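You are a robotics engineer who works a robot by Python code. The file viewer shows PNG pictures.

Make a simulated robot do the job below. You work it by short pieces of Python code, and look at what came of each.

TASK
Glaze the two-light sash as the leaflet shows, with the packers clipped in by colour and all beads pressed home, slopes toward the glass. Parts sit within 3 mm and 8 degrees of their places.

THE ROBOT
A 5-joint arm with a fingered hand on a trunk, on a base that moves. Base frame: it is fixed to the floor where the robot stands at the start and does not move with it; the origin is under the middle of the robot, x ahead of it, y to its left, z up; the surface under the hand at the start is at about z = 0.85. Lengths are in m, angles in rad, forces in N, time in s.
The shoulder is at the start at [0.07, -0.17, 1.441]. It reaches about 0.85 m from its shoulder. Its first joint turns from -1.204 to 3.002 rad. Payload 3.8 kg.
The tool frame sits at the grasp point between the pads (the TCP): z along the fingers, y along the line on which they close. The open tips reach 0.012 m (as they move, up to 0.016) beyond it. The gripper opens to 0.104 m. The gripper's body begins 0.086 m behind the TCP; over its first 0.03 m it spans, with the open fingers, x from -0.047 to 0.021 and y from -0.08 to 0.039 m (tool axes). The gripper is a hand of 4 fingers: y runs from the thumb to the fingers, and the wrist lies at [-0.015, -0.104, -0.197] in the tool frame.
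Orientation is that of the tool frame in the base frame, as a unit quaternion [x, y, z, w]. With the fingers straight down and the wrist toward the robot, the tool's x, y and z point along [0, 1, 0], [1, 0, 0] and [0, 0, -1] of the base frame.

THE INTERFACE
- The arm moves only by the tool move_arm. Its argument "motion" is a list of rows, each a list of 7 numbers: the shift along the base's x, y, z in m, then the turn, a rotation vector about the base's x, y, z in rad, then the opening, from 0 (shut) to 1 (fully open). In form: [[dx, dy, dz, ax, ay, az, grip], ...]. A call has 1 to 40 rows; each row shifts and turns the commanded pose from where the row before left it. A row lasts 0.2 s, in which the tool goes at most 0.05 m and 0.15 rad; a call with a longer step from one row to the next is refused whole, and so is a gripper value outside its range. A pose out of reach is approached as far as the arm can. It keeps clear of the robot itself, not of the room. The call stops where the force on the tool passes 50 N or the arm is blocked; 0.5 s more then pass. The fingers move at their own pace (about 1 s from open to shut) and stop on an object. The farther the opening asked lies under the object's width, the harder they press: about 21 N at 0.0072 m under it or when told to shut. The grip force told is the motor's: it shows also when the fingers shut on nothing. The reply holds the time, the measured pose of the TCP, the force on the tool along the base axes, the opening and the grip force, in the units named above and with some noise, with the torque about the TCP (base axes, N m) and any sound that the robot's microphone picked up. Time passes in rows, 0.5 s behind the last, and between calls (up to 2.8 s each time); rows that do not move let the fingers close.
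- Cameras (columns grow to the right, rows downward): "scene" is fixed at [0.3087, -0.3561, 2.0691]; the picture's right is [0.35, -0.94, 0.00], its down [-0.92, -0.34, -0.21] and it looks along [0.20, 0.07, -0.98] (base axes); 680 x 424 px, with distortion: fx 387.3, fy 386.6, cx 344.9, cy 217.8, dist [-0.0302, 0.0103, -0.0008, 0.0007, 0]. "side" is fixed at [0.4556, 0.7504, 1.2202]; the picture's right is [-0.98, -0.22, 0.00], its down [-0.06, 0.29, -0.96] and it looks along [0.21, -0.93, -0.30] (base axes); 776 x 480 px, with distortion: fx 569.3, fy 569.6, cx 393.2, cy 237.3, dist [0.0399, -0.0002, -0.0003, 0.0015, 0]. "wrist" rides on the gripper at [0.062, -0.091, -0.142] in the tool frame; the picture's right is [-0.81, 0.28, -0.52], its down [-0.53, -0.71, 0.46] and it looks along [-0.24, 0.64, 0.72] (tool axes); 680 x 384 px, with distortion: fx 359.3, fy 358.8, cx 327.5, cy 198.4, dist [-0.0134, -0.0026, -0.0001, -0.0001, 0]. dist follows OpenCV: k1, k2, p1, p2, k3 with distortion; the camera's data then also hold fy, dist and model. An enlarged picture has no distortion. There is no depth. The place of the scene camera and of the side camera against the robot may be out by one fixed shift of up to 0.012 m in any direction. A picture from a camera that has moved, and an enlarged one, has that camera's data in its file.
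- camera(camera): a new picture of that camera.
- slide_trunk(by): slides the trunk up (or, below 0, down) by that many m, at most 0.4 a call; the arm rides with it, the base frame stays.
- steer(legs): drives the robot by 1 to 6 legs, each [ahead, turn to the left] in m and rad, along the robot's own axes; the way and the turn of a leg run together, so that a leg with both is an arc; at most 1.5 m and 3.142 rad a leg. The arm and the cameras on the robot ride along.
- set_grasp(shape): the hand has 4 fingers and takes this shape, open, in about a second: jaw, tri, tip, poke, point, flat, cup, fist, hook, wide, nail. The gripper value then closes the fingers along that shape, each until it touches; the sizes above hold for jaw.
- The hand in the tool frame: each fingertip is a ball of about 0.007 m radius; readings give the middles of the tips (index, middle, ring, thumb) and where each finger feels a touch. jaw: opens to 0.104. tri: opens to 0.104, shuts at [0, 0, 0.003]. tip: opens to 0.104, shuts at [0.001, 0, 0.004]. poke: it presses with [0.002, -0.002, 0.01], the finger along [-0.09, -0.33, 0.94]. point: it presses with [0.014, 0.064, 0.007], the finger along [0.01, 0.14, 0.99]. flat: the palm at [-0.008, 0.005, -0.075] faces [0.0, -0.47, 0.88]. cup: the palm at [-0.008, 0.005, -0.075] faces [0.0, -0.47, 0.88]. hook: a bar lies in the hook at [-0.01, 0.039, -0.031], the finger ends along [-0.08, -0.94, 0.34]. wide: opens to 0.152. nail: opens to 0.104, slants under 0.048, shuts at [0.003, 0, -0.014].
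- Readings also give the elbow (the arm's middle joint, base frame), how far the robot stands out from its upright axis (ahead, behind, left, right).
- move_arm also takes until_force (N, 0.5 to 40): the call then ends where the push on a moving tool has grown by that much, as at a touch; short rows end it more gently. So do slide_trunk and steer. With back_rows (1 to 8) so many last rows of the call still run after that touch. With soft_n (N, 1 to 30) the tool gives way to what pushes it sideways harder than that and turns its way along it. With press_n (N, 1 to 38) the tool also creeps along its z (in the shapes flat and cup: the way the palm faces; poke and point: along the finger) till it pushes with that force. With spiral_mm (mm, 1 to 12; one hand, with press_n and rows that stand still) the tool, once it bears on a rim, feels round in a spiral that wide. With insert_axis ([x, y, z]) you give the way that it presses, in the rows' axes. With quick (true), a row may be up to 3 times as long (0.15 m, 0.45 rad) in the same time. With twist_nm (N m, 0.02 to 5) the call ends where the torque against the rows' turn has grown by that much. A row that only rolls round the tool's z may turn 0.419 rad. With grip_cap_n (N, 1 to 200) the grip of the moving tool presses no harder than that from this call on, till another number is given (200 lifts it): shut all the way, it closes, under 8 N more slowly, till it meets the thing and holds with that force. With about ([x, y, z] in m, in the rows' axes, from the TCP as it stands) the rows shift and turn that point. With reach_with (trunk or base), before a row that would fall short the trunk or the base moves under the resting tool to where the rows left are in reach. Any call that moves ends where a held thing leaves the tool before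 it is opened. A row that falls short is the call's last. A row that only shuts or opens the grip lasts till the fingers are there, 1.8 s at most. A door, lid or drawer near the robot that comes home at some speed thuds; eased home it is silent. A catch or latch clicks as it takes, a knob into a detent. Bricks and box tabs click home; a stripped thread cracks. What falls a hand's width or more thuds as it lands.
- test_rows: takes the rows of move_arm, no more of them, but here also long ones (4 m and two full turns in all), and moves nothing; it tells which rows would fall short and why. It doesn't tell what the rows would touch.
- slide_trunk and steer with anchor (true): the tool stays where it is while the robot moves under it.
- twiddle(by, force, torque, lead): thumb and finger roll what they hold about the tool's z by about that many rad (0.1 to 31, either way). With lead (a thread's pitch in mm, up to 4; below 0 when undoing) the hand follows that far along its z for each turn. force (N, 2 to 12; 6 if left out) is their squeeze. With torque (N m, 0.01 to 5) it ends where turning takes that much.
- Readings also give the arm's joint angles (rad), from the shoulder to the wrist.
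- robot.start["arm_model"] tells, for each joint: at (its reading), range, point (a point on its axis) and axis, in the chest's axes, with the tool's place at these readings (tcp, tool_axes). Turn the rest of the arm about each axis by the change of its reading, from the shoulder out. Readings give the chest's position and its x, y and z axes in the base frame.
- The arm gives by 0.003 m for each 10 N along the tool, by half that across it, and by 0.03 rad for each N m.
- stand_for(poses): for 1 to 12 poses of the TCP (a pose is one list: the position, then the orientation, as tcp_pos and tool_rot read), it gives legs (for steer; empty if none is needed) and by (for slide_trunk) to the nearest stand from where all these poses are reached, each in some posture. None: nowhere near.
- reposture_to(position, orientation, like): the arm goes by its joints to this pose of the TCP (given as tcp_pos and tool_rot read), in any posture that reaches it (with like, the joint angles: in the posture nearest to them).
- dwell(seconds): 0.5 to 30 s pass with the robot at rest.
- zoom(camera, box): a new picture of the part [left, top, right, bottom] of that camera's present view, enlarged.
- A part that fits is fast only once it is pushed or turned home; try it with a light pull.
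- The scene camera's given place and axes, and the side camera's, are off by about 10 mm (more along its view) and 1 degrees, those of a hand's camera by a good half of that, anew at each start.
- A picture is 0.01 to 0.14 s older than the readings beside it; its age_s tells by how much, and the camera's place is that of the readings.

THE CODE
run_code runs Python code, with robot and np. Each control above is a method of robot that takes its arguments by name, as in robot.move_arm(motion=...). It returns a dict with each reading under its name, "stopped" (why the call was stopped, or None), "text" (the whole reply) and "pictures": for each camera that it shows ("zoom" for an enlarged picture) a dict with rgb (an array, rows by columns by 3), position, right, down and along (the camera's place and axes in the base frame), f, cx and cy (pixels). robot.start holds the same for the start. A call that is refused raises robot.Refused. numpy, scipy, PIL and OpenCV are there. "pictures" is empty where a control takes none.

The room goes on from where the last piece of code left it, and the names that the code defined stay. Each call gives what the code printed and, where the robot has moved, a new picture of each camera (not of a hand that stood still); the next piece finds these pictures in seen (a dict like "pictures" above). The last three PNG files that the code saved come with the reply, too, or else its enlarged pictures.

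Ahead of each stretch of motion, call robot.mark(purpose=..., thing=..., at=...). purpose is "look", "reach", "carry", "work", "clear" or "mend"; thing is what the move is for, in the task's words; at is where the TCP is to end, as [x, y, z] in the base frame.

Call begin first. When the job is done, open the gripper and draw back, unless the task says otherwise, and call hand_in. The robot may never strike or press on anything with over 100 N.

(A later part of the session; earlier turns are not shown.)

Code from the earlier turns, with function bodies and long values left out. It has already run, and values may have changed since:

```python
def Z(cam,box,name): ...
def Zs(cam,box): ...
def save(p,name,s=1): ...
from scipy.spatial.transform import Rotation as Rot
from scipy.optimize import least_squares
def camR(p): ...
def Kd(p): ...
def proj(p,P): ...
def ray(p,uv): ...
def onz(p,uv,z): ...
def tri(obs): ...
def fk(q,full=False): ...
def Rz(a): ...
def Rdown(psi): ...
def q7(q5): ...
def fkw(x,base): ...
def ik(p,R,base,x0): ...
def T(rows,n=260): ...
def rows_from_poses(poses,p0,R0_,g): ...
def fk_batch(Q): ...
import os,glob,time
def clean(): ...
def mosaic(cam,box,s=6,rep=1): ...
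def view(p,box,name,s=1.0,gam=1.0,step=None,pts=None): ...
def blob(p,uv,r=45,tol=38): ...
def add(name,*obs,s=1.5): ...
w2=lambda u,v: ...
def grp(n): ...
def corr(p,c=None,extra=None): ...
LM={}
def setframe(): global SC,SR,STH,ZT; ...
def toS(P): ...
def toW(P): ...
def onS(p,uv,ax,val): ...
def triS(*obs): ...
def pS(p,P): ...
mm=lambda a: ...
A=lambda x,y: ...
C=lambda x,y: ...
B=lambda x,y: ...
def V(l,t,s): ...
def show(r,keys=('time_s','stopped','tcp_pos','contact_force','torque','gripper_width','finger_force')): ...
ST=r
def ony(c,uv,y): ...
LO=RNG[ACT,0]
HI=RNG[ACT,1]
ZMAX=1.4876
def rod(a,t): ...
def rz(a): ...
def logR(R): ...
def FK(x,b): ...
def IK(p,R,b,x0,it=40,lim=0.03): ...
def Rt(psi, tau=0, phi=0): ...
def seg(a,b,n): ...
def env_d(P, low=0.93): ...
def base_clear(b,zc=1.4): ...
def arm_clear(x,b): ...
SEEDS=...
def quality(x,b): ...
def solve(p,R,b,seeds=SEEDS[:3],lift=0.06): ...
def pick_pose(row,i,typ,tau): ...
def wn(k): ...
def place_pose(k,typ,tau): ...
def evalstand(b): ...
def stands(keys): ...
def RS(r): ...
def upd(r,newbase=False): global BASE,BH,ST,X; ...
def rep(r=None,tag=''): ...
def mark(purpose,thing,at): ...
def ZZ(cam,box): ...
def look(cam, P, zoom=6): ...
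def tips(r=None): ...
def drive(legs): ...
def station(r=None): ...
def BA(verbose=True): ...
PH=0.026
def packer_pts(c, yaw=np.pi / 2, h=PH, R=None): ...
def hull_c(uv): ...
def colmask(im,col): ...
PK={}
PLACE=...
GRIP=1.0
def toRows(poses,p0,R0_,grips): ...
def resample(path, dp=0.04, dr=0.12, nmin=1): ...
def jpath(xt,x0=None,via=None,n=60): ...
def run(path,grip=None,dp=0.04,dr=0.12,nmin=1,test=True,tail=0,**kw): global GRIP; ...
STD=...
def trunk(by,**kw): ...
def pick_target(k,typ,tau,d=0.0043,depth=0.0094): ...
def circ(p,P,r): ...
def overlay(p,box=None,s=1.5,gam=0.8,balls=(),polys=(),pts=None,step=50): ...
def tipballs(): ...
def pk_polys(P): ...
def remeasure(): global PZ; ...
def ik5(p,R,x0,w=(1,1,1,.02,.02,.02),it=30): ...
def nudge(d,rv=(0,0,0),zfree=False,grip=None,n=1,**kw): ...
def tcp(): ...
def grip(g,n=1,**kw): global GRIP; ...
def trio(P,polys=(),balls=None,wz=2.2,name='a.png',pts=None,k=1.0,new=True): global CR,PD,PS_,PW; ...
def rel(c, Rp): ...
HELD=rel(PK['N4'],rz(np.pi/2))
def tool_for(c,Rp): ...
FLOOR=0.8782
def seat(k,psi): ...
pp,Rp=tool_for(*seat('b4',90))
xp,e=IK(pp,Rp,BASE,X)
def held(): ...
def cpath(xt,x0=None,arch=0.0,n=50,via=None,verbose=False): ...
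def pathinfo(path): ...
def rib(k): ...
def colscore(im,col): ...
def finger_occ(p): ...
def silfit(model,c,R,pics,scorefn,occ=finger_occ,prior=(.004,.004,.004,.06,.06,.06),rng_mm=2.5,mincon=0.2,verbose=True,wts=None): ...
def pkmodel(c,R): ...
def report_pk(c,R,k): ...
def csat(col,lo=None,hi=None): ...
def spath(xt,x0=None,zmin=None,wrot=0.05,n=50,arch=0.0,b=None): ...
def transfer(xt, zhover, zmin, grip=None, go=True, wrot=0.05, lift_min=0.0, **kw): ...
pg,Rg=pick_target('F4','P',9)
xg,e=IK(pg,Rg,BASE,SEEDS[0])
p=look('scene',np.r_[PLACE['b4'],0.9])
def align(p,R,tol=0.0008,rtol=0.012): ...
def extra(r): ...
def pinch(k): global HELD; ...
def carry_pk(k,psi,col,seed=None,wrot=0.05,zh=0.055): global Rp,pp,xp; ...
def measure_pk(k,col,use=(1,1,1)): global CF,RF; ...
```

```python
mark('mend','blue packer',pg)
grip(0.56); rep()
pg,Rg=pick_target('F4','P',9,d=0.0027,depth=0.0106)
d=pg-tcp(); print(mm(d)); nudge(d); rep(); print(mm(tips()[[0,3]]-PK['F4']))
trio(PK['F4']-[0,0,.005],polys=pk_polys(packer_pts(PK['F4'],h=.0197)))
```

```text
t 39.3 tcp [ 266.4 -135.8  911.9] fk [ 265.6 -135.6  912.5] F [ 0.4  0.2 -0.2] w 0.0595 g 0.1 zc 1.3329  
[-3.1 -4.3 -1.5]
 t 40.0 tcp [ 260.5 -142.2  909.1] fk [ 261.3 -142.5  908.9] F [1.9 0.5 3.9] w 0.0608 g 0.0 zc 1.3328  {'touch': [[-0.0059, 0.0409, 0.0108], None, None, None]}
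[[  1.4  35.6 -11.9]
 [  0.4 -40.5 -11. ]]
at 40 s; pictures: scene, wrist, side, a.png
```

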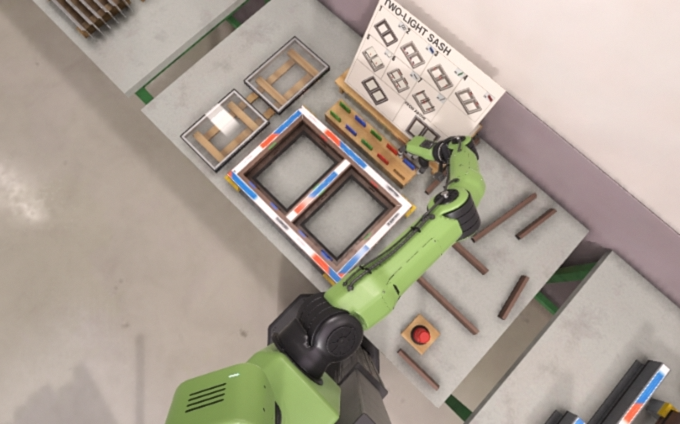

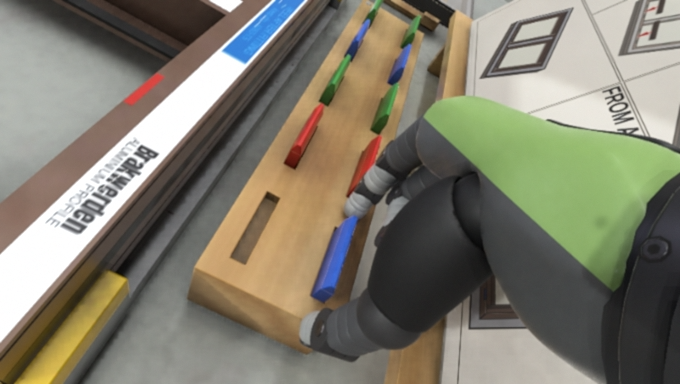

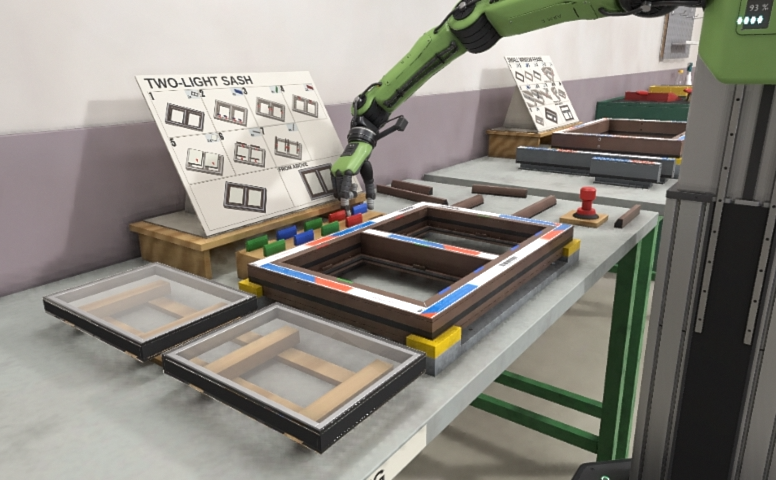

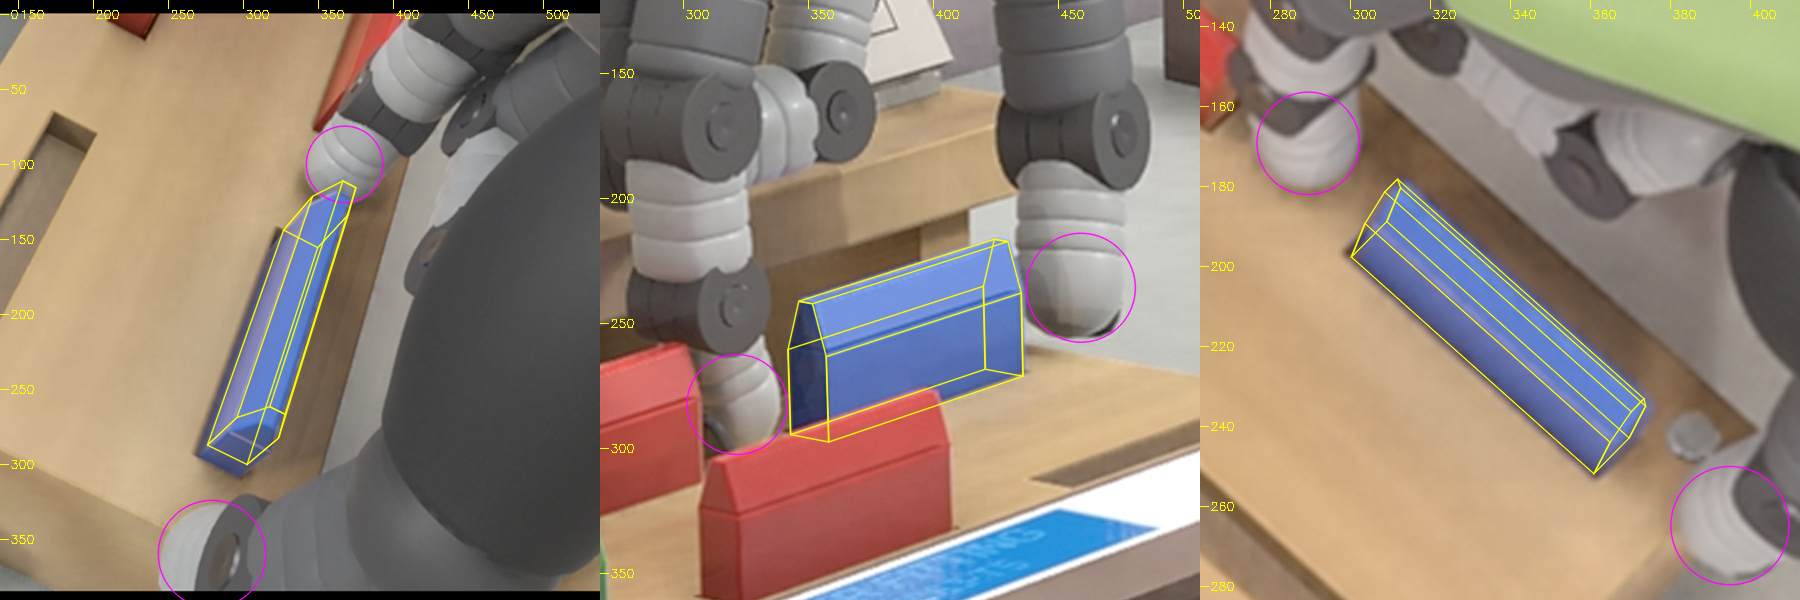

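```python
XC=X.copy()
def sync(r,xc):
    global XC
    F=np.linalg.norm(r['contact_force'])
    if r['stopped'] or 'out of reach' in r['text']: XC=X.copy()
    elif F<2.5: XC=xc+0.45*(X-xc)
    else: XC=xc.copy()
def run(path,grip=None,dp=0.04,dr=0.12,nmin=1,test=True,tail=0,**kw):
    global GRIP
    xs=resample(path,dp,dr,nmin); g1=GRIP if grip is None else grip
    rows=toRows([FK(x,BASE)[:2] for x in xs],*FK(path[0],BASE)[:2],[g1]*len(xs))+[[0.]*6+[float(g1)]]*tail
    if test:
        t=robot.test_rows(motion=rows)['text']
        if not t.startswith('every'): print('TEST',t[:400]); raise Exception('rows not in reach')
    r=robot.move_arm(motion=rows,**kw); GRIP=g1; upd(r); extra(r); sync(r,path[-1]); return r
def trunk(by,**kw):
    xc=XC.copy(); xc[5]+=by
    r=robot.slide_trunk(by=float(by),**kw); upd(r); extra(r); sync(r,xc); return r
def cmd(): return FK(XC,BASE)[:2]
def nudge(d,rv=(0,0,0),zfree=False,grip=None,n=1,**kw):
    p,R=cmd(); Rn=Rot.from_rotvec(rv).as_matrix()@R
    xt=IK(p+d,Rn,BASE,XC)[0] if zfree else ik5(p+np.array(d),Rn,XC)
    return run(jpath(xt,XC,n=8),grip=grip,nmin=n,**kw)
def align(p,R,tol=0.0009,rtol=0.015):
    pc,Rc=cmd(); d=p-pc; d[2]=0; rv=logR(R@Rc.T)
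    if np.linalg.norm(d)>tol or np.linalg.norm(rv)>rtol: nudge(d,rv,zfree=True); rep(tag='aligned')
def transfer(xt,zhover,zmin,grip=None,go=True,wrot=0.05,lift_min=0.0,**kw):
    zc=max(xt[5]+zhover,XC[5]+max(zmin-tcp()[2],lift_min)); zc=min(zc,ZMAX-0.002)
    x0=XC.copy(); x0[5]=zc; path=spath(xt,x0,zmin,wrot); info=pathinfo(path); print('lift',round(zc-XC[5],4),info)
    assert info['zmin']>zmin-0.008 and info['clear']>0.0 and info['jump']<0.15
    if go:
        if abs(zc-XC[5])>0.002: trunk(zc-XC[5])
        path=spath(xt,XC,zmin,wrot); run(path,grip=grip,**kw); rep()
    return path
def drive(legs,**kw):
    global XC
    r=robot.steer(legs=[[float(a),float(b)] for a,b in legs],**kw); upd(r,True); XC=XC+0.5*(X-XC)
    print('base',BASE[:2],np.degrees(BASE[2]).round(2)); extra(r); rep(); return r
print(np.degrees(logR(Rg@RS(ST).T)))
pg,Rg=pick_target('F4','P',9,d=0.0027,depth=0.0100)
xt,e=IK(pg,Rg,BASE,XC); print('z change',XC[5]-xt[5])
align(pg,Rg); print(mm(tips()[[0,3]]-PK['F4']))
```

```text
[-0.0807 -0.2723 -0.4188]
z change -0.0016574102391613277
aligned t 40.7 tcp [ 261.6 -140.4  909.6] fk [ 262.1 -140.1  909.6] F [-0.8  0.3  1.6] w 0.0584 g 0.1 zc 1.3325  {'touch': [[-0.0055, 0.0382, 0.0115], None, None, None]}
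[[  2.3  36.  -12.3]
 [  1.1 -38.7 -10.2]]
at 41 s; pictures: scene, wrist, side
```

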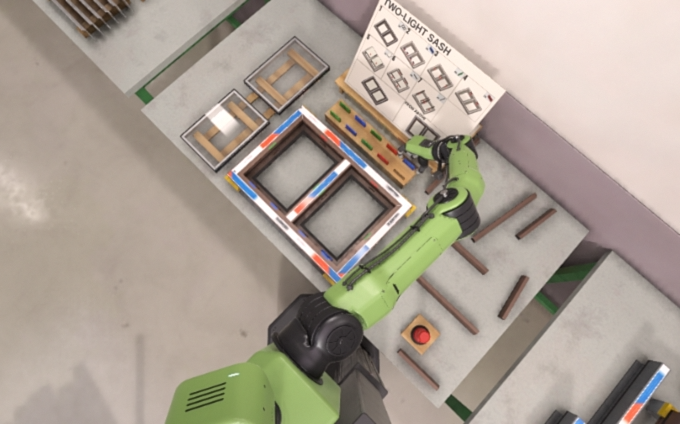

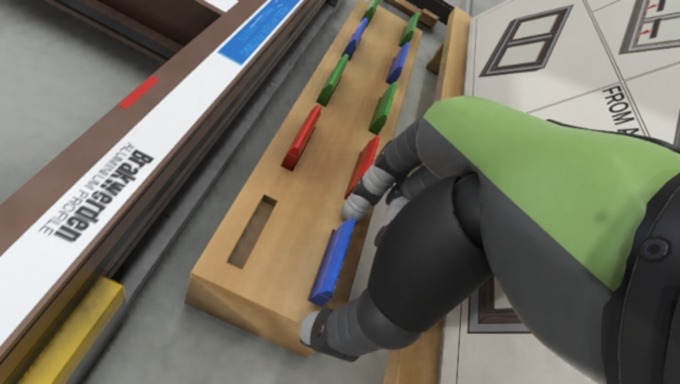

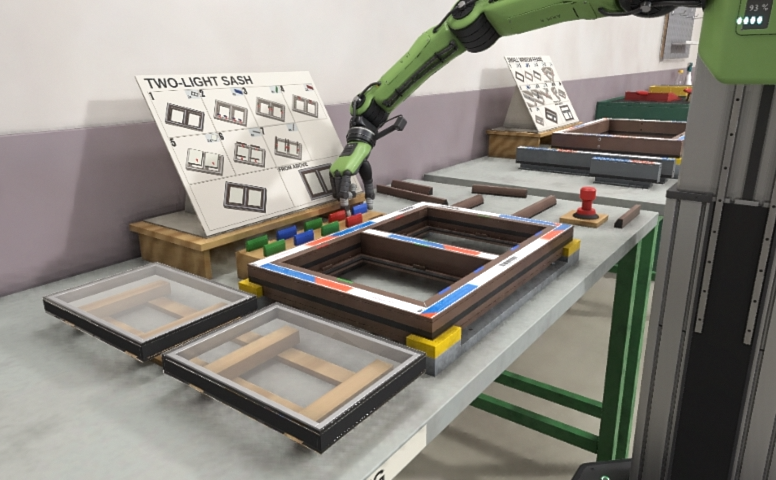

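```python
trunk(0.0014); rep()
pinch('F4'); carry_pk('b3',90,'b',SEEDS[0])
if tcp()[2]-pp[2]>0.075: trunk(pp[2]+0.05-tcp()[2])
measure_pk('b3','b')
```

```text
t 41.2 tcp [ 262.7 -141.4  910.6] fk [ 262.4 -140.8  910.4] F [-0.2  0.4  2.7] w 0.0589 g 0.0 zc 1.3327  {'touch': [[-0.0044, 0.0383, 0.0103], None, None, None]}
 t 42.5 tcp [ 262.6 -141.5  910.3] fk [ 261.8 -140.6  910.2] F [-0.2  0.5 -0.4] w 0.0369 g 19.8 zc 1.3326  {'touch': [[0.0003, 0.0211, 0.0038], None, None, [0.0, -0.0216, 0.0033]]}
held [ 4.4  1.1 -6.4]
[-0.9384  1.4681  2.3471 -0.6421  1.5641  1.3033] 1.156416712229878e-10
lift 0.0397 {'zmin': 0.95, 'zmax': 0.968, 'end': [-121.3, -62.2, 967.7], 'clear': 0.039, 'tilt': 27.6, 'jump': 0.081}
 t 46.8 tcp [-120.2  -62.8  966.7] fk [-119.9  -62.7  966.7] F [ 0.6 -0.6 -0.5] w 0.0368 g 15.8 zc 1.3745  {'touch': [[0.0001, 0.0208, 0.0045], None, None, [-0.0012, -0.0232, 0.0039]]}
b3: bottom off-wall 1.2 along -0.6 above floor 69.5 | yaw -0.1 lean(top from wall) 0.1 pitch 0.1 | tips from wall [8.4 9.3]
fit d [-0.2 -2.5  0.1] rot deg [-0.8 -0.8  0.4] [('side', 37, 0.05), ('scene', 20, 0.24), ('wrist', 33, 0.14)]
b3: bottom off-wall 1.4 along -3.4 above floor 69.6 | yaw -0.6 lean(top from wall) -0.7 pitch 0.9 | tips from wall [8.4 9.3]
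at 47 s; pictures: scene, wrist, side, a.png
```

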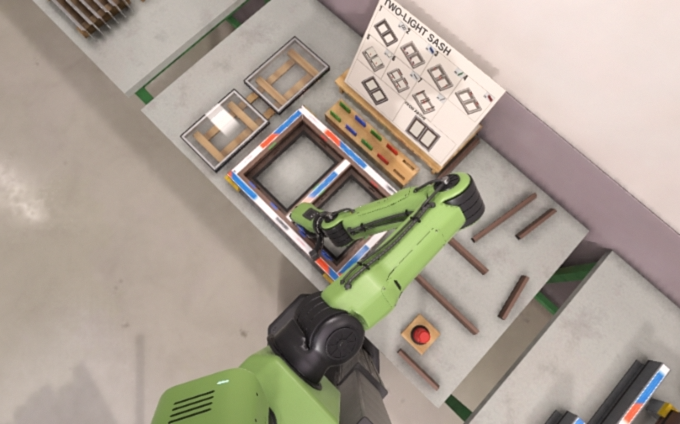

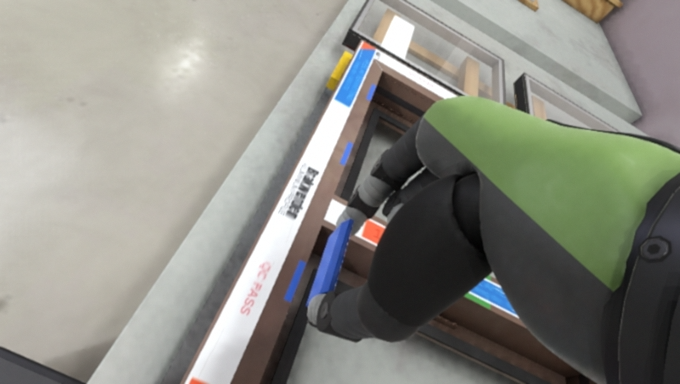

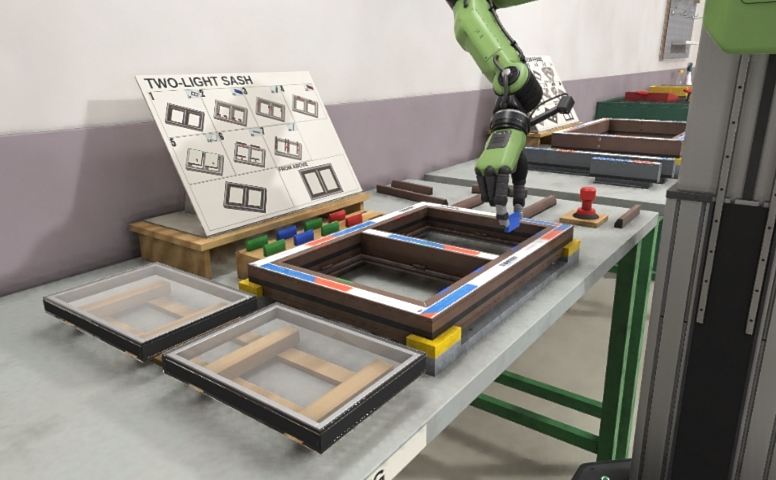

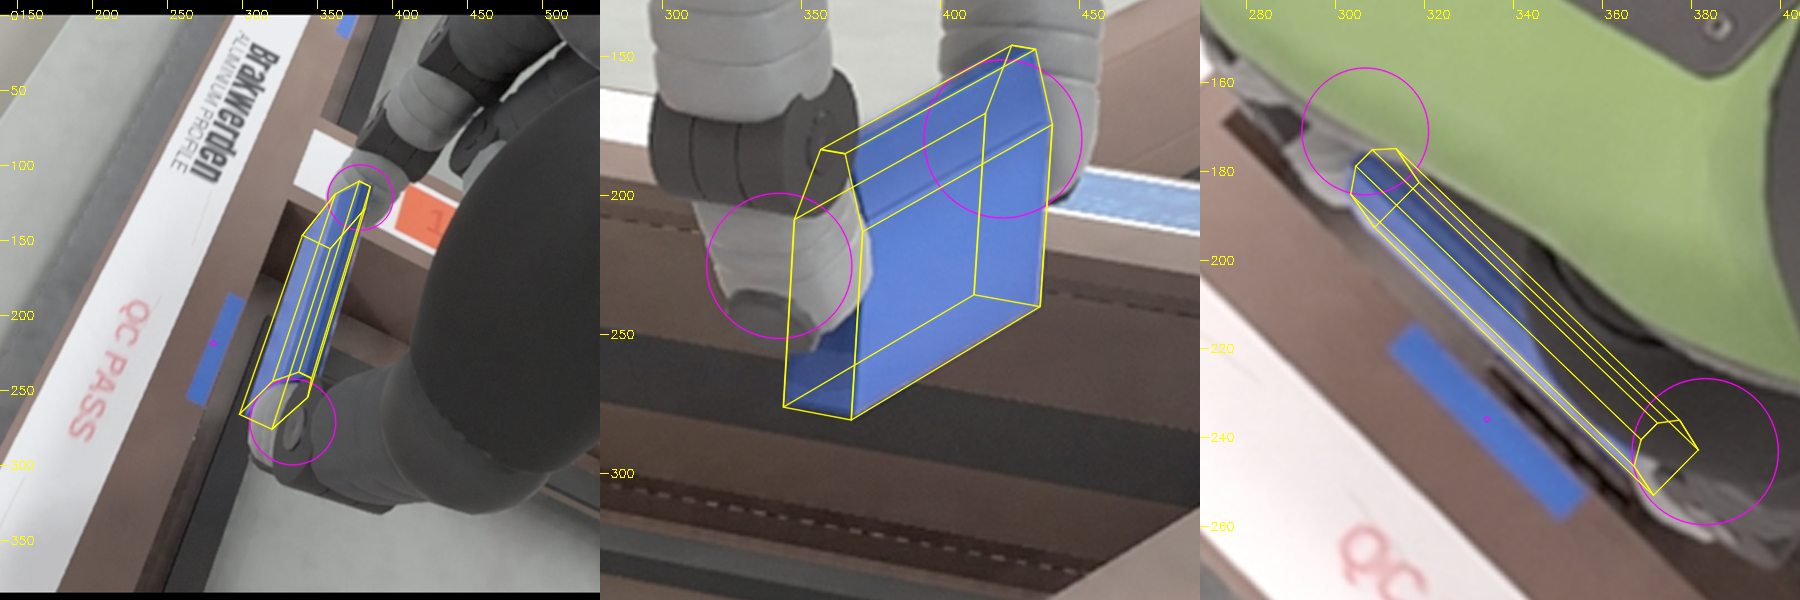

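```python
def insert_pk(k,c=None,R=None,bias=0.0,fmax=13):
    global HELD
    c=CF if c is None else c; R=RF if R is None else R
    HELD=rel(c,R); bot=c-R[:,2]*PH; d=np.r_[np.array(PLACE[k])+wn(k)*bias-bot[:2],0]
    mark('work',{'b':'blue','g':'green','r':'red'}[k[0]]+' packer',tcp()+d+[0,0,FLOOR-bot[2]])
    if np.linalg.norm(d)>0.0007: nudge(d-np.r_[0.5*(cmd()[0]-tcp())[:2],0],zfree=True); report_pk(*held(),k)
    h=lambda:held()[0][2]-PH-FLOOR
    trunk(-(h()-0.012)); rep(); report_pk(*held(),k)
    if np.linalg.norm(ST['contact_force'])>8: print('force before rib'); return False
    for i in range(2):
        r=trunk(-(h()+0.006),until_force=fmax); rep(); report_pk(*held(),k)
        if 'snap' in r['text']: return True
        if h()>0.0055: break
    return False
print(insert_pk('b3'))
```

```text
b3: bottom off-wall -0.5 along 0.3 above floor 73.3 | yaw -0.7 lean(top from wall) -0.7 pitch 1.0 | tips from wall [6.3 7.4]
 t 48.8 tcp [-122.   -60.2  910.4] fk [-122.1  -58.9  910.4] F [ 1.8  0.8 -1. ] w 0.0366 g 8.1 zc 1.3136  {'touch': [[0.0, 0.0212, 0.0043], None, None, [-0.0001, -0.0231, 0.0025]]}
b3: bottom off-wall -0.6 along -0.2 above floor 13.3 | yaw -0.7 lean(top from wall) -0.6 pitch 0.9 | tips from wall [6.5 6.9]
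   >> heard: snap
 t 50.6 tcp [-122.1  -59.9  894.7] fk [-122.7  -58.2  895.2] F [ 3.4 -2.   7.1] w 0.0389 g 14.5 zc 1.297 the force on the tool changed by as much as was asked; the commanded pose is now the measured one {'touch': [[-0.0001, 0.0194, 0.0033], None, None, [0.0001, -0.0253, 0.0035]], 'heard': 'snap'}
b3: bottom off-wall -1.0 along 0.3 above floor -2.1 | yaw -0.6 lean(top from wall) -0.7 pitch 1.0 | tips from wall [7.4 7.8]
True
at 51 s; pictures: scene, wrist, side
```

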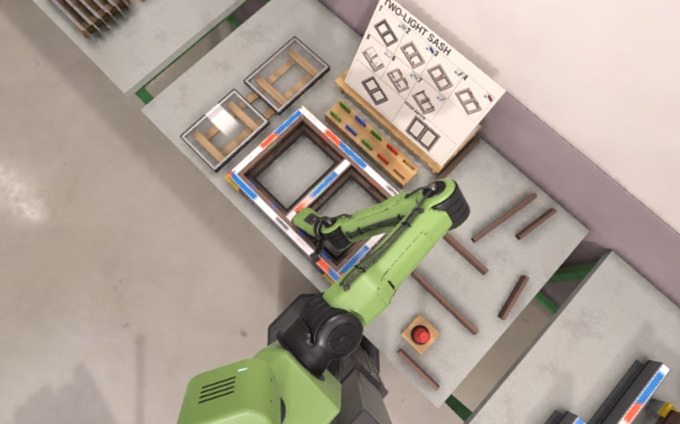

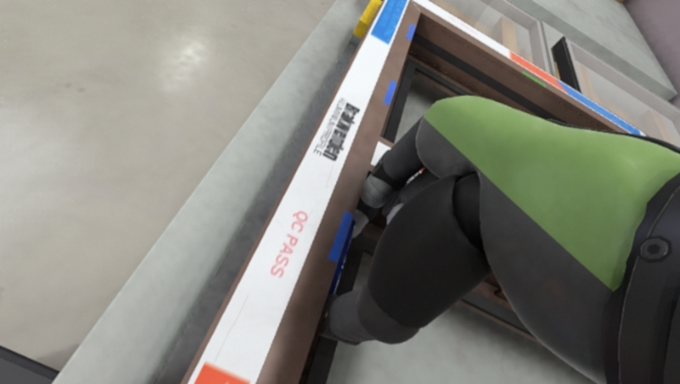

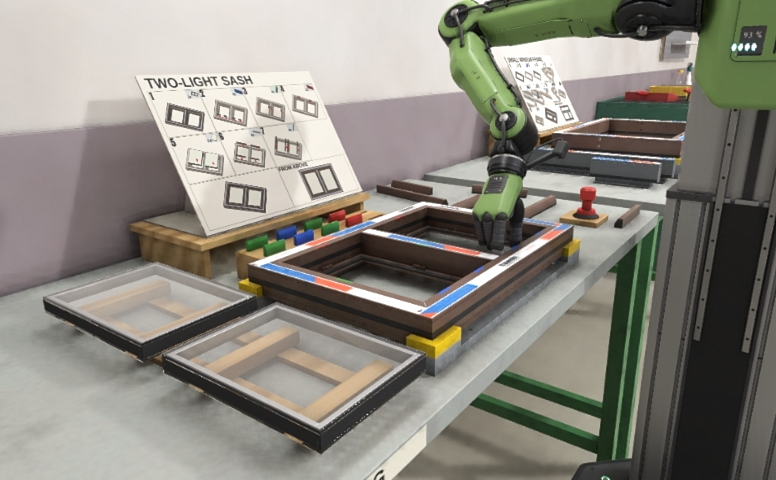

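```python
NAME={'b':'blue packer','g':'green packer','r':'red packer'}
def release(col,g=0.44):
    mark('clear',NAME[col],tcp()+[0,0,0.05]); grip(g)
def goto_pick(k,typ,tau,col,seed=None,ahead=None,d=0.0027,wrot=0.05):
    global pg,Rg,xg
    pg,Rg=pick_target(k,typ,tau,d=d,depth=0.0096)
    b=BASE.copy()
    if ahead: b[:2]+=ahead*np.array([np.cos(b[2]),np.sin(b[2])])
    xg,e=IK(pg,Rg,b,SEEDS[0] if seed is None else seed); print(xg,e,arm_clear(xg,b)); assert e<1e-4
    if ahead:
        zc=max(xg[5]+0.04,XC[5]+0.945-tcp()[2]); trunk(zc-XC[5])
        mark('reach',NAME[col],pg); drive([[ahead,np.pi/2-BASE[2] if abs(np.pi/2-BASE[2])>0.02 else 0]]); xg,e=IK(pg,Rg,BASE,xg)
    else: mark('reach',NAME[col],pg)
    transfer(xg,0.035,0.942,grip=0.56,wrot=wrot)
    align(pg,Rg)
    trunk(pg[2]-cmd()[0][2]); rep(); print(mm(tips()[[0,3]]-PK[k]))
    trio(PK[k]-[0,0,.005],polys=pk_polys(packer_pts(PK[k],h=.0197)))
release('b'); rep()
goto_pick('N1','P',10,'b',ahead=0.14)
```

```text
t 52.5 tcp [-122.4  -60.2  894.9] fk [-123.2  -58.7  895.2] F [ 3.8 -3.7  2.1] w 0.0439 g 0.1 zc 1.2972  {'touch': [[0.0022, 0.0432, -0.0223], None, None, [0.0058, -0.0335, 0.004]]}
[-0.9281  1.4984  1.0594  0.6522  1.602   1.3349] 2.8478311179675155e-10 0.05968634119158422
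base [-0.4045 -0.2278] 89.93
 t 55.7 tcp [-122.    84.8  972.7] fk [-122.    85.2  972.7] F [0.1 0.4 0.5] w 0.0464 g 0.0 zc 1.3745  
lift 0.0 {'zmin': 0.942, 'zmax': 0.973, 'end': [218.8, 70.3, 949.1], 'clear': 0.078, 'tilt': 20.7, 'jump': 0.049}
 t 58.5 tcp [217.1  66.7 949.9] fk [219.3  67.7 949.4] F [ 0.1 -0.4 -0.6] w 0.0577 g 0.1 zc 1.3748  
aligned t 59.2 tcp [219.5  66.7 949.9] fk [218.8  68.4 949.8] F [-0.1  0.3  0.3] w 0.0577 g 0.2 zc 1.3744  
 t 60.3 tcp [219.8  68.3 912. ] fk [219.3  68.4 911.5] F [-0.2  0.  -0.3] w 0.0577 g 0.0 zc 1.3363  
[[  4.6  33.7  -9.9]
 [  4.5 -39.3  -8.6]]
at 60 s; pictures: scene, wrist, side, a.png
```

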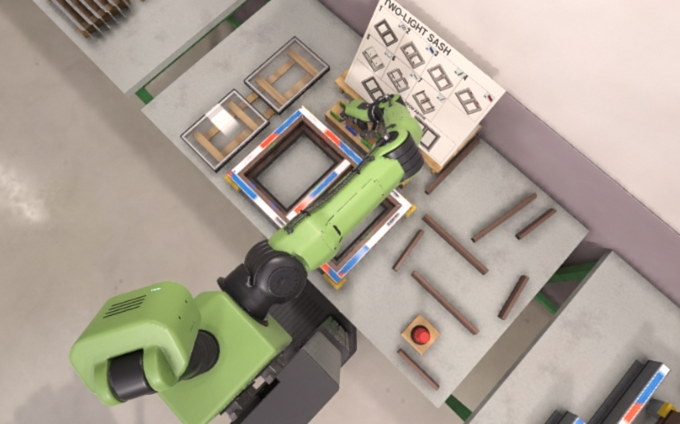

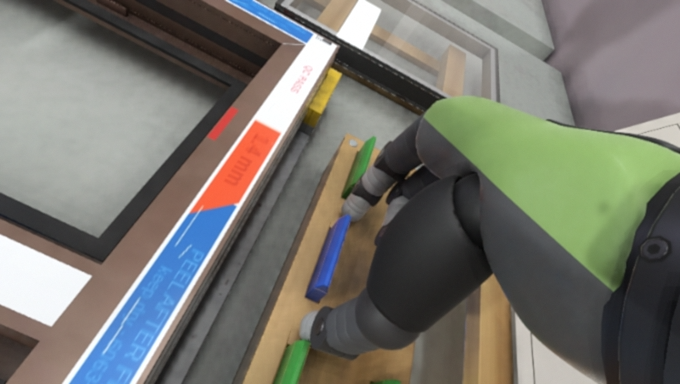

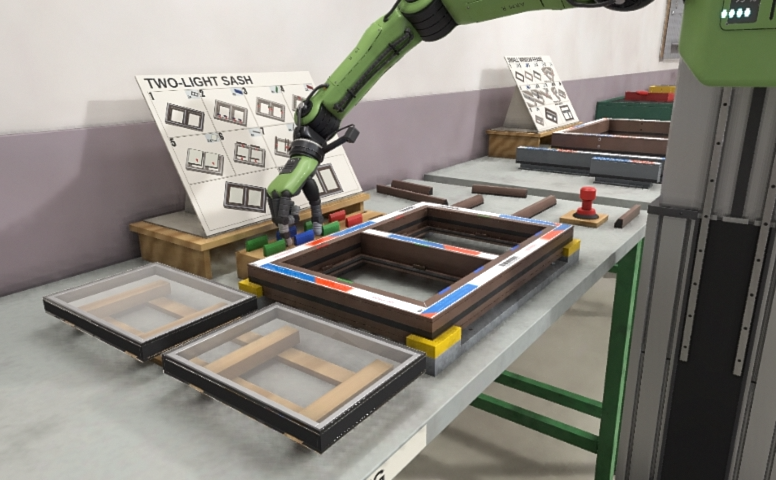

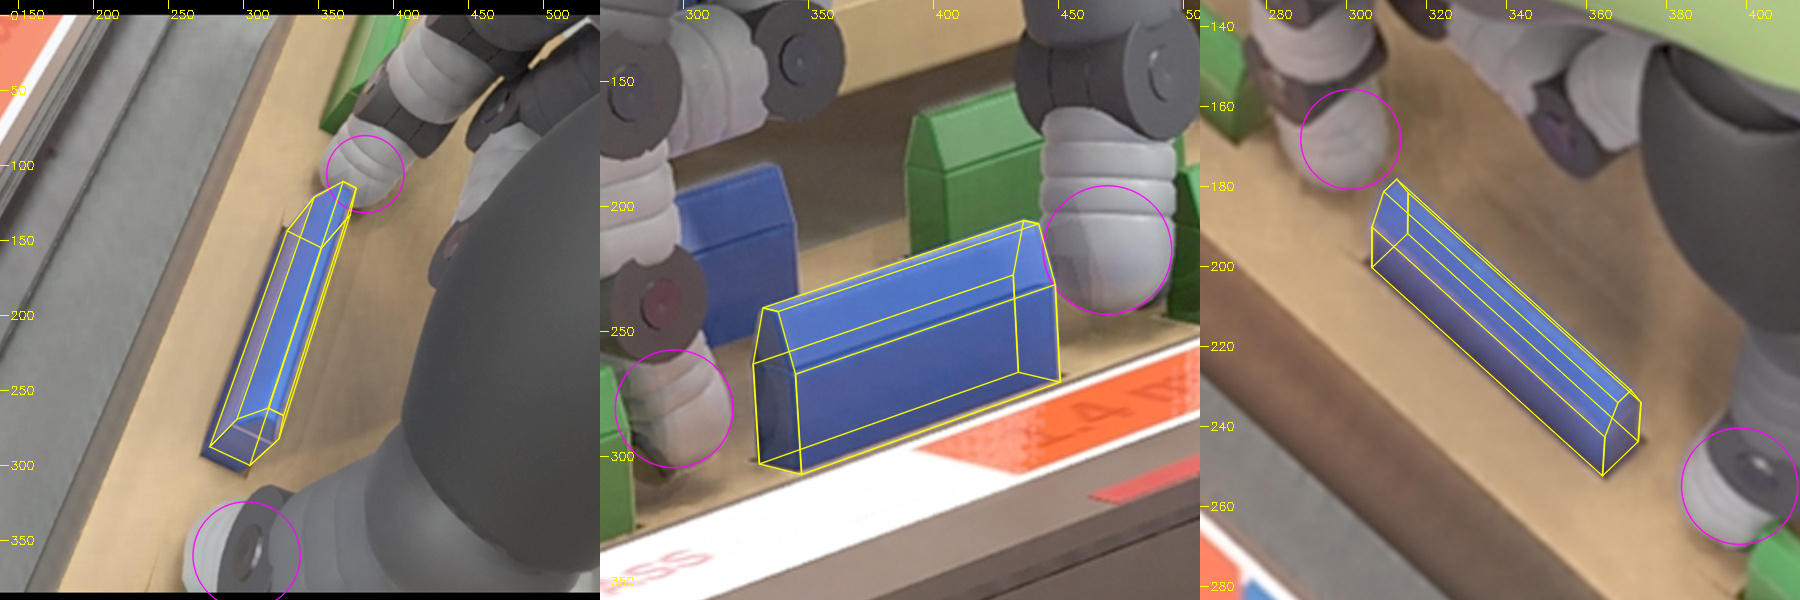

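```python
def pinch(k,d=None):
    global HELD,GRIP
    if d is not None:
        p,R=cmd(); xt=ik5(p+np.array(d),R,XC,w=(1,1,.25,.1,.1,.1)); print('shift',mm(FK(xt,BASE)[0]-p),np.degrees(logR(FK(xt,BASE)[1]@R.T)).round(2))
        rows=toRows([FK(xt,BASE)[:2]],p,R,[GRIP])+[[0.]*6+[GRIP],[0.]*6+[0.30]]
        r=robot.move_arm(motion=rows); GRIP=0.3; upd(r); extra(r); sync(r,xt)
    else: grip(0.30)
    rep(); R=RS(ST); h=R.T@(PK[k]-(cmd()[0]+tcp())/2); print('held',mm(h)); h[1]=-0.0012; HELD=(h,R.T@rz(np.pi/2))
    assert ST['finger_force']>8 and 0.033<ST['gripper_width']<0.041
pinch('N1',[-0.0008,0.0016,-0.0005]); carry_pk('b2',90,'b',SEEDS[0])
if tcp()[2]-pp[2]>0.08: trunk(pp[2]+0.05-tcp()[2])
measure_pk('b2','b')
```

```text
shift [-0.8  1.6  0.1] [ 0.01 -0.04 -0.03]
 t 61.9 tcp [218.9  70.7 911.1] fk [218.5  70.3 911.4] F [-0.2  0.   0.5] w 0.037 g 19.2 zc 1.3355  {'touch': [[0.0001, 0.0228, 0.0042], None, None, [-0.0003, -0.0214, 0.0032]]}
held [ 4.5 -0.1 -5.3]
[-0.9519  1.3472  2.3224 -0.6077  1.451   1.3206] 1.3954571455843268e-11
lift 0.0397 {'zmin': 0.95, 'zmax': 0.954, 'end': [-121.1, 63.0, 953.2], 'clear': 0.077, 'tilt': 24.1, 'jump': 0.056}
   >> out of reach, approached as far as the arm can: row 6 (row 6: the arm can't take that pose from this posture; short by 0.038 m and 0.017 rad)
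 t 64.5 tcp [ 59.2 105.6 951.9] fk [ 59.  106.1 951.3] F [ 0.9 -0.8 -0.3] w 0.0367 g 16.4 zc 1.376  {'touch': [[-0.0005, 0.0225, 0.0043], None, None, [0.0003, -0.0211, 0.0035]]}
b2: bottom off-wall 175.8 along 41.1 above floor 54.9 | yaw -8.6 lean(top from wall) 13.7 pitch 3.6 | tips from wall [183.3 192.3]
fit d [-1.4  3.3  0.2] rot deg [-0.3 -1.4 -0.8] [('side', 42, 0.08), ('scene', 41, 0.06), ('wrist', 32, 0.08)]
b2: bottom off-wall 175.0 along 44.4 above floor 54.9 | yaw -7.7 lean(top from wall) 12.3 pitch 3.8 | tips from wall [183.3 192.3]
at 64 s; pictures: scene, wrist, side, a.png
```

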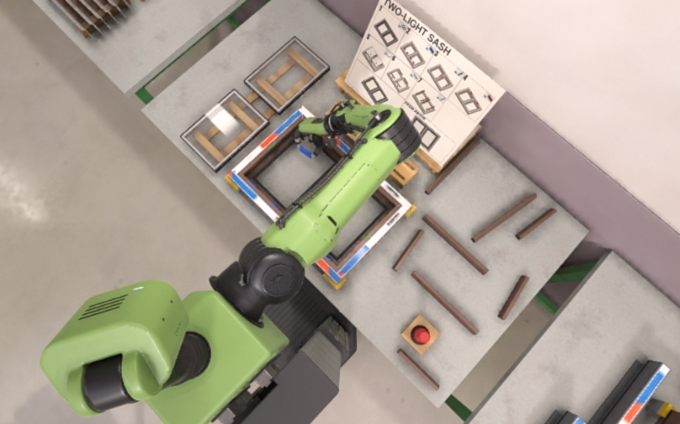

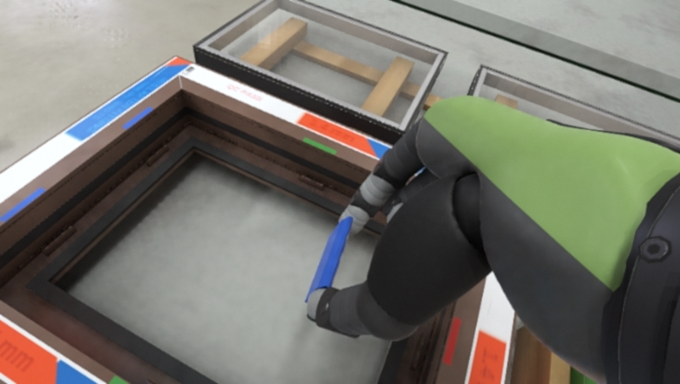

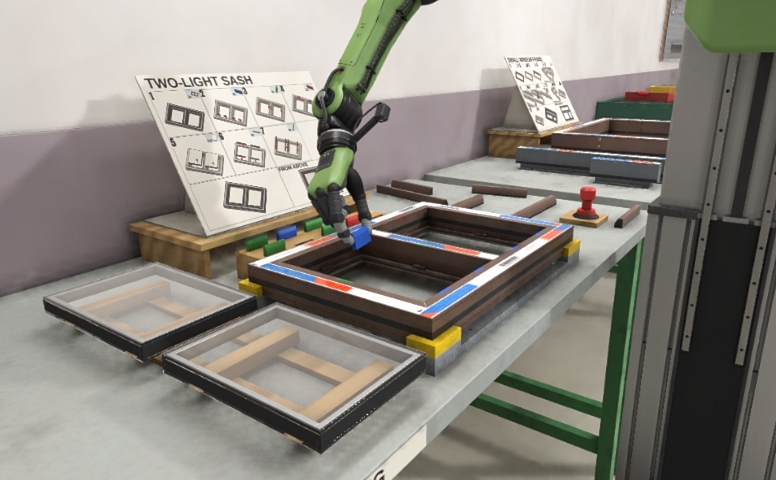

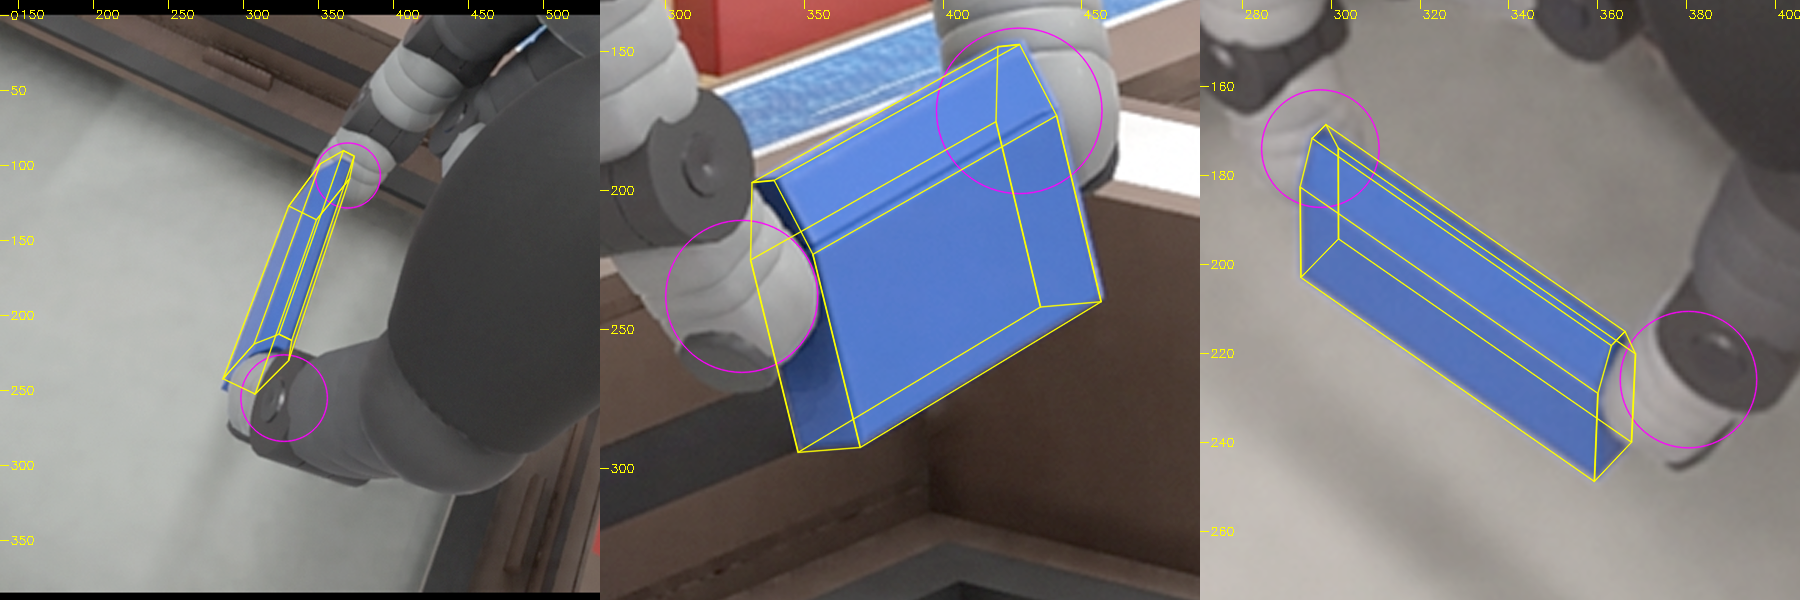

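```python
path=spath(xp,XC,0.95); print(pathinfo(path))
for dp in(0.04,0.025):
    xs=resample(path,dp,0.09); rows=toRows([FK(x,BASE)[:2] for x in xs],*FK(path[0],BASE)[:2],[GRIP]*len(xs))
    out=[];t0=time.time()
    for dz in np.arange(-4,4.1,0.5):
        rr=[list(r) for r in rows]; rr[0][2]+=dz/1000
        out.append((float(dz),T(rr,28)[-10:]))
    print(dp,len(rows),time.time()-t0,out)
```

```text
{'zmin': 0.95, 'zmax': 0.954, 'end': [-121.0, 62.8, 953.6], 'clear': 0.141, 'tilt': 25.7, 'jump': 0.036}
0.04 7 6.890867233276367 [(-4.0, 'row 1 (row'), (-3.5, 'row 1 (row'), (-3.0, 'row 2, 4, '), (-2.5, 'row 3, 4, '), (-2.0, 'row 3, 4, '), (-1.5, 'row 3, 4, '), (-1.0, 'row 3, 4, '), (-0.5, 'row 3, 4, '), (0.0, 's in reach'), (0.5, 's in reach'), (1.0, 's in reach'), (1.5, 's in reach'), (2.0, 's in reach'), (2.5, 's in reach'), (3.0, 's in reach'), (3.5, 'row 5, 6 ('), (4.0, 'row 2, 3, ')]
0.025 10 7.9913084506988525 [(-4.0, 'row 1 (row'), (-3.5, 'row 1 (row'), (-3.0, 'row 2, 6, '), (-2.5, 'row 3, 4, '), (-2.0, 'row 3, 5, '), (-1.5, 'row 3, 5, '), (-1.0, 'row 3, 5, '), (-0.5, 's in reach'), (0.0, 's in reach'), (0.5, 's in reach'), (1.0, 's in reach'), (1.5, 's in reach'), (2.0, 's in reach'), (2.5, 's in reach'), (3.0, 's in reach'), (3.5, 's in reach'), (4.0, 'row 6, 7, ')]
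at 64 s; pictures: scene, wrist, side
```

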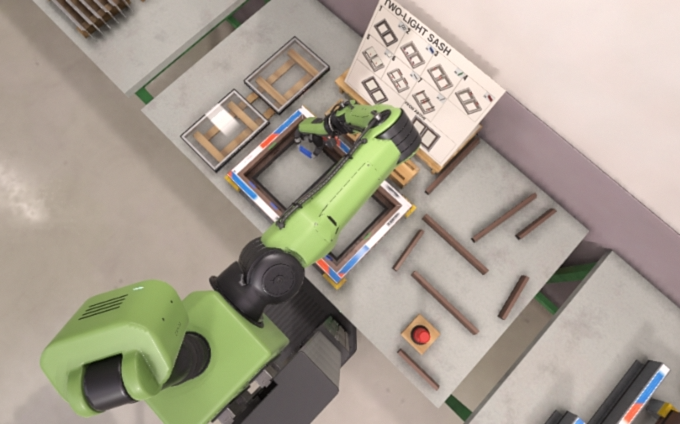

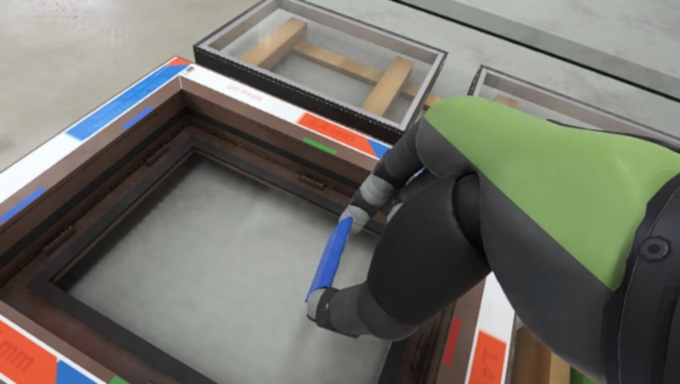

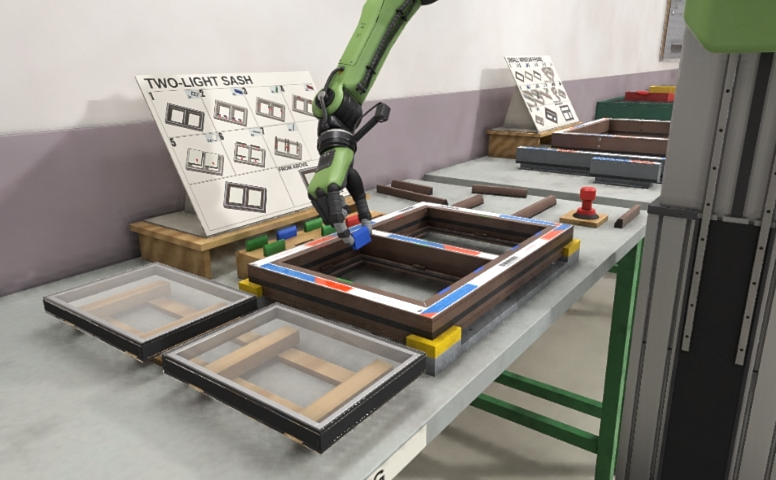

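```python
def centre_rows(rows):
    ok={}
    def t(k):
        if k not in ok:
            rr=[list(r) for r in rows]; rr[0][2]+=k*0.0005; ok[k]=robot.test_rows(motion=rr)['text'].startswith('every')
        return ok[k]
    k0=next((k for k in(0,2,-2,4,-4,6,-6,1,-1,3,-3,8,-8) if t(k)),None)
    if k0 is None: print('TEST',T(rows,400)); raise Exception('rows not in reach')
    a=b=k0
    while a>k0-10 and t(a-1): a-=1
    while b<k0+10 and t(b+1): b+=1
    dz=(a+b)/2*0.0005; rows[0][2]+=dz; print(f'   band {a*.5}..{b*.5} mm'); return dz
def run(path,grip=None,dp=0.033,dr=0.11,nmin=1,test=True,tail=0,**kw):
    global GRIP
    xs=resample(path,dp,dr,nmin); g1=GRIP if grip is None else grip
    rows=toRows([FK(x,BASE)[:2] for x in xs],*FK(path[0],BASE)[:2],[g1]*len(xs))+[[0.]*6+[float(g1)]]*tail
    if len(xs)>2 or not robot.test_rows(motion=rows)['text'].startswith('every'): centre_rows(rows)
    r=robot.move_arm(motion=rows,**kw); GRIP=g1; upd(r); extra(r); sync(r,path[-1])
    if 'out of reach' in r['text']: rep(); raise Exception('fell short')
    return r
HELD=rel(CF,RF); print(mm(HELD[0]))
pp,Rp=tool_for(*seat('b2',90)); xp,e=IK(pp,Rp,BASE,xp)
run(spath(xp,XC,0.95)); rep(); measure_pk('b2','b')
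```

```text
[ 5.4  2.3 -5.2]
   band 0.0..2.5 mm
 t 66.7 tcp [-119.4   60.   945.6] fk [-119.    60.4  945.3] F [-0.3 -0.3  0.3] w 0.0364 g 15.8 zc 1.3762  {'touch': [[-0.0014, 0.0233, 0.0047], None, None, [0.0003, -0.0215, 0.0025]]}
b2: bottom off-wall 1.0 along 0.5 above floor 47.4 | yaw 0.3 lean(top from wall) 0.2 pitch 0.1 | tips from wall [ 9.3 10.6]
fit d [ 0.1 -0.4  0.6] rot deg [-0.1 -2.7  0.2] [('side', 41, 0.09), ('scene', 26, 0.3), ('wrist', 31, 0.25)]
b2: bottom off-wall 2.3 along 0.1 above floor 48.1 | yaw 0.1 lean(top from wall) -2.5 pitch 0.3 | tips from wall [ 9.3 10.6]
at 67 s; pictures: scene, wrist, side, a.png
```

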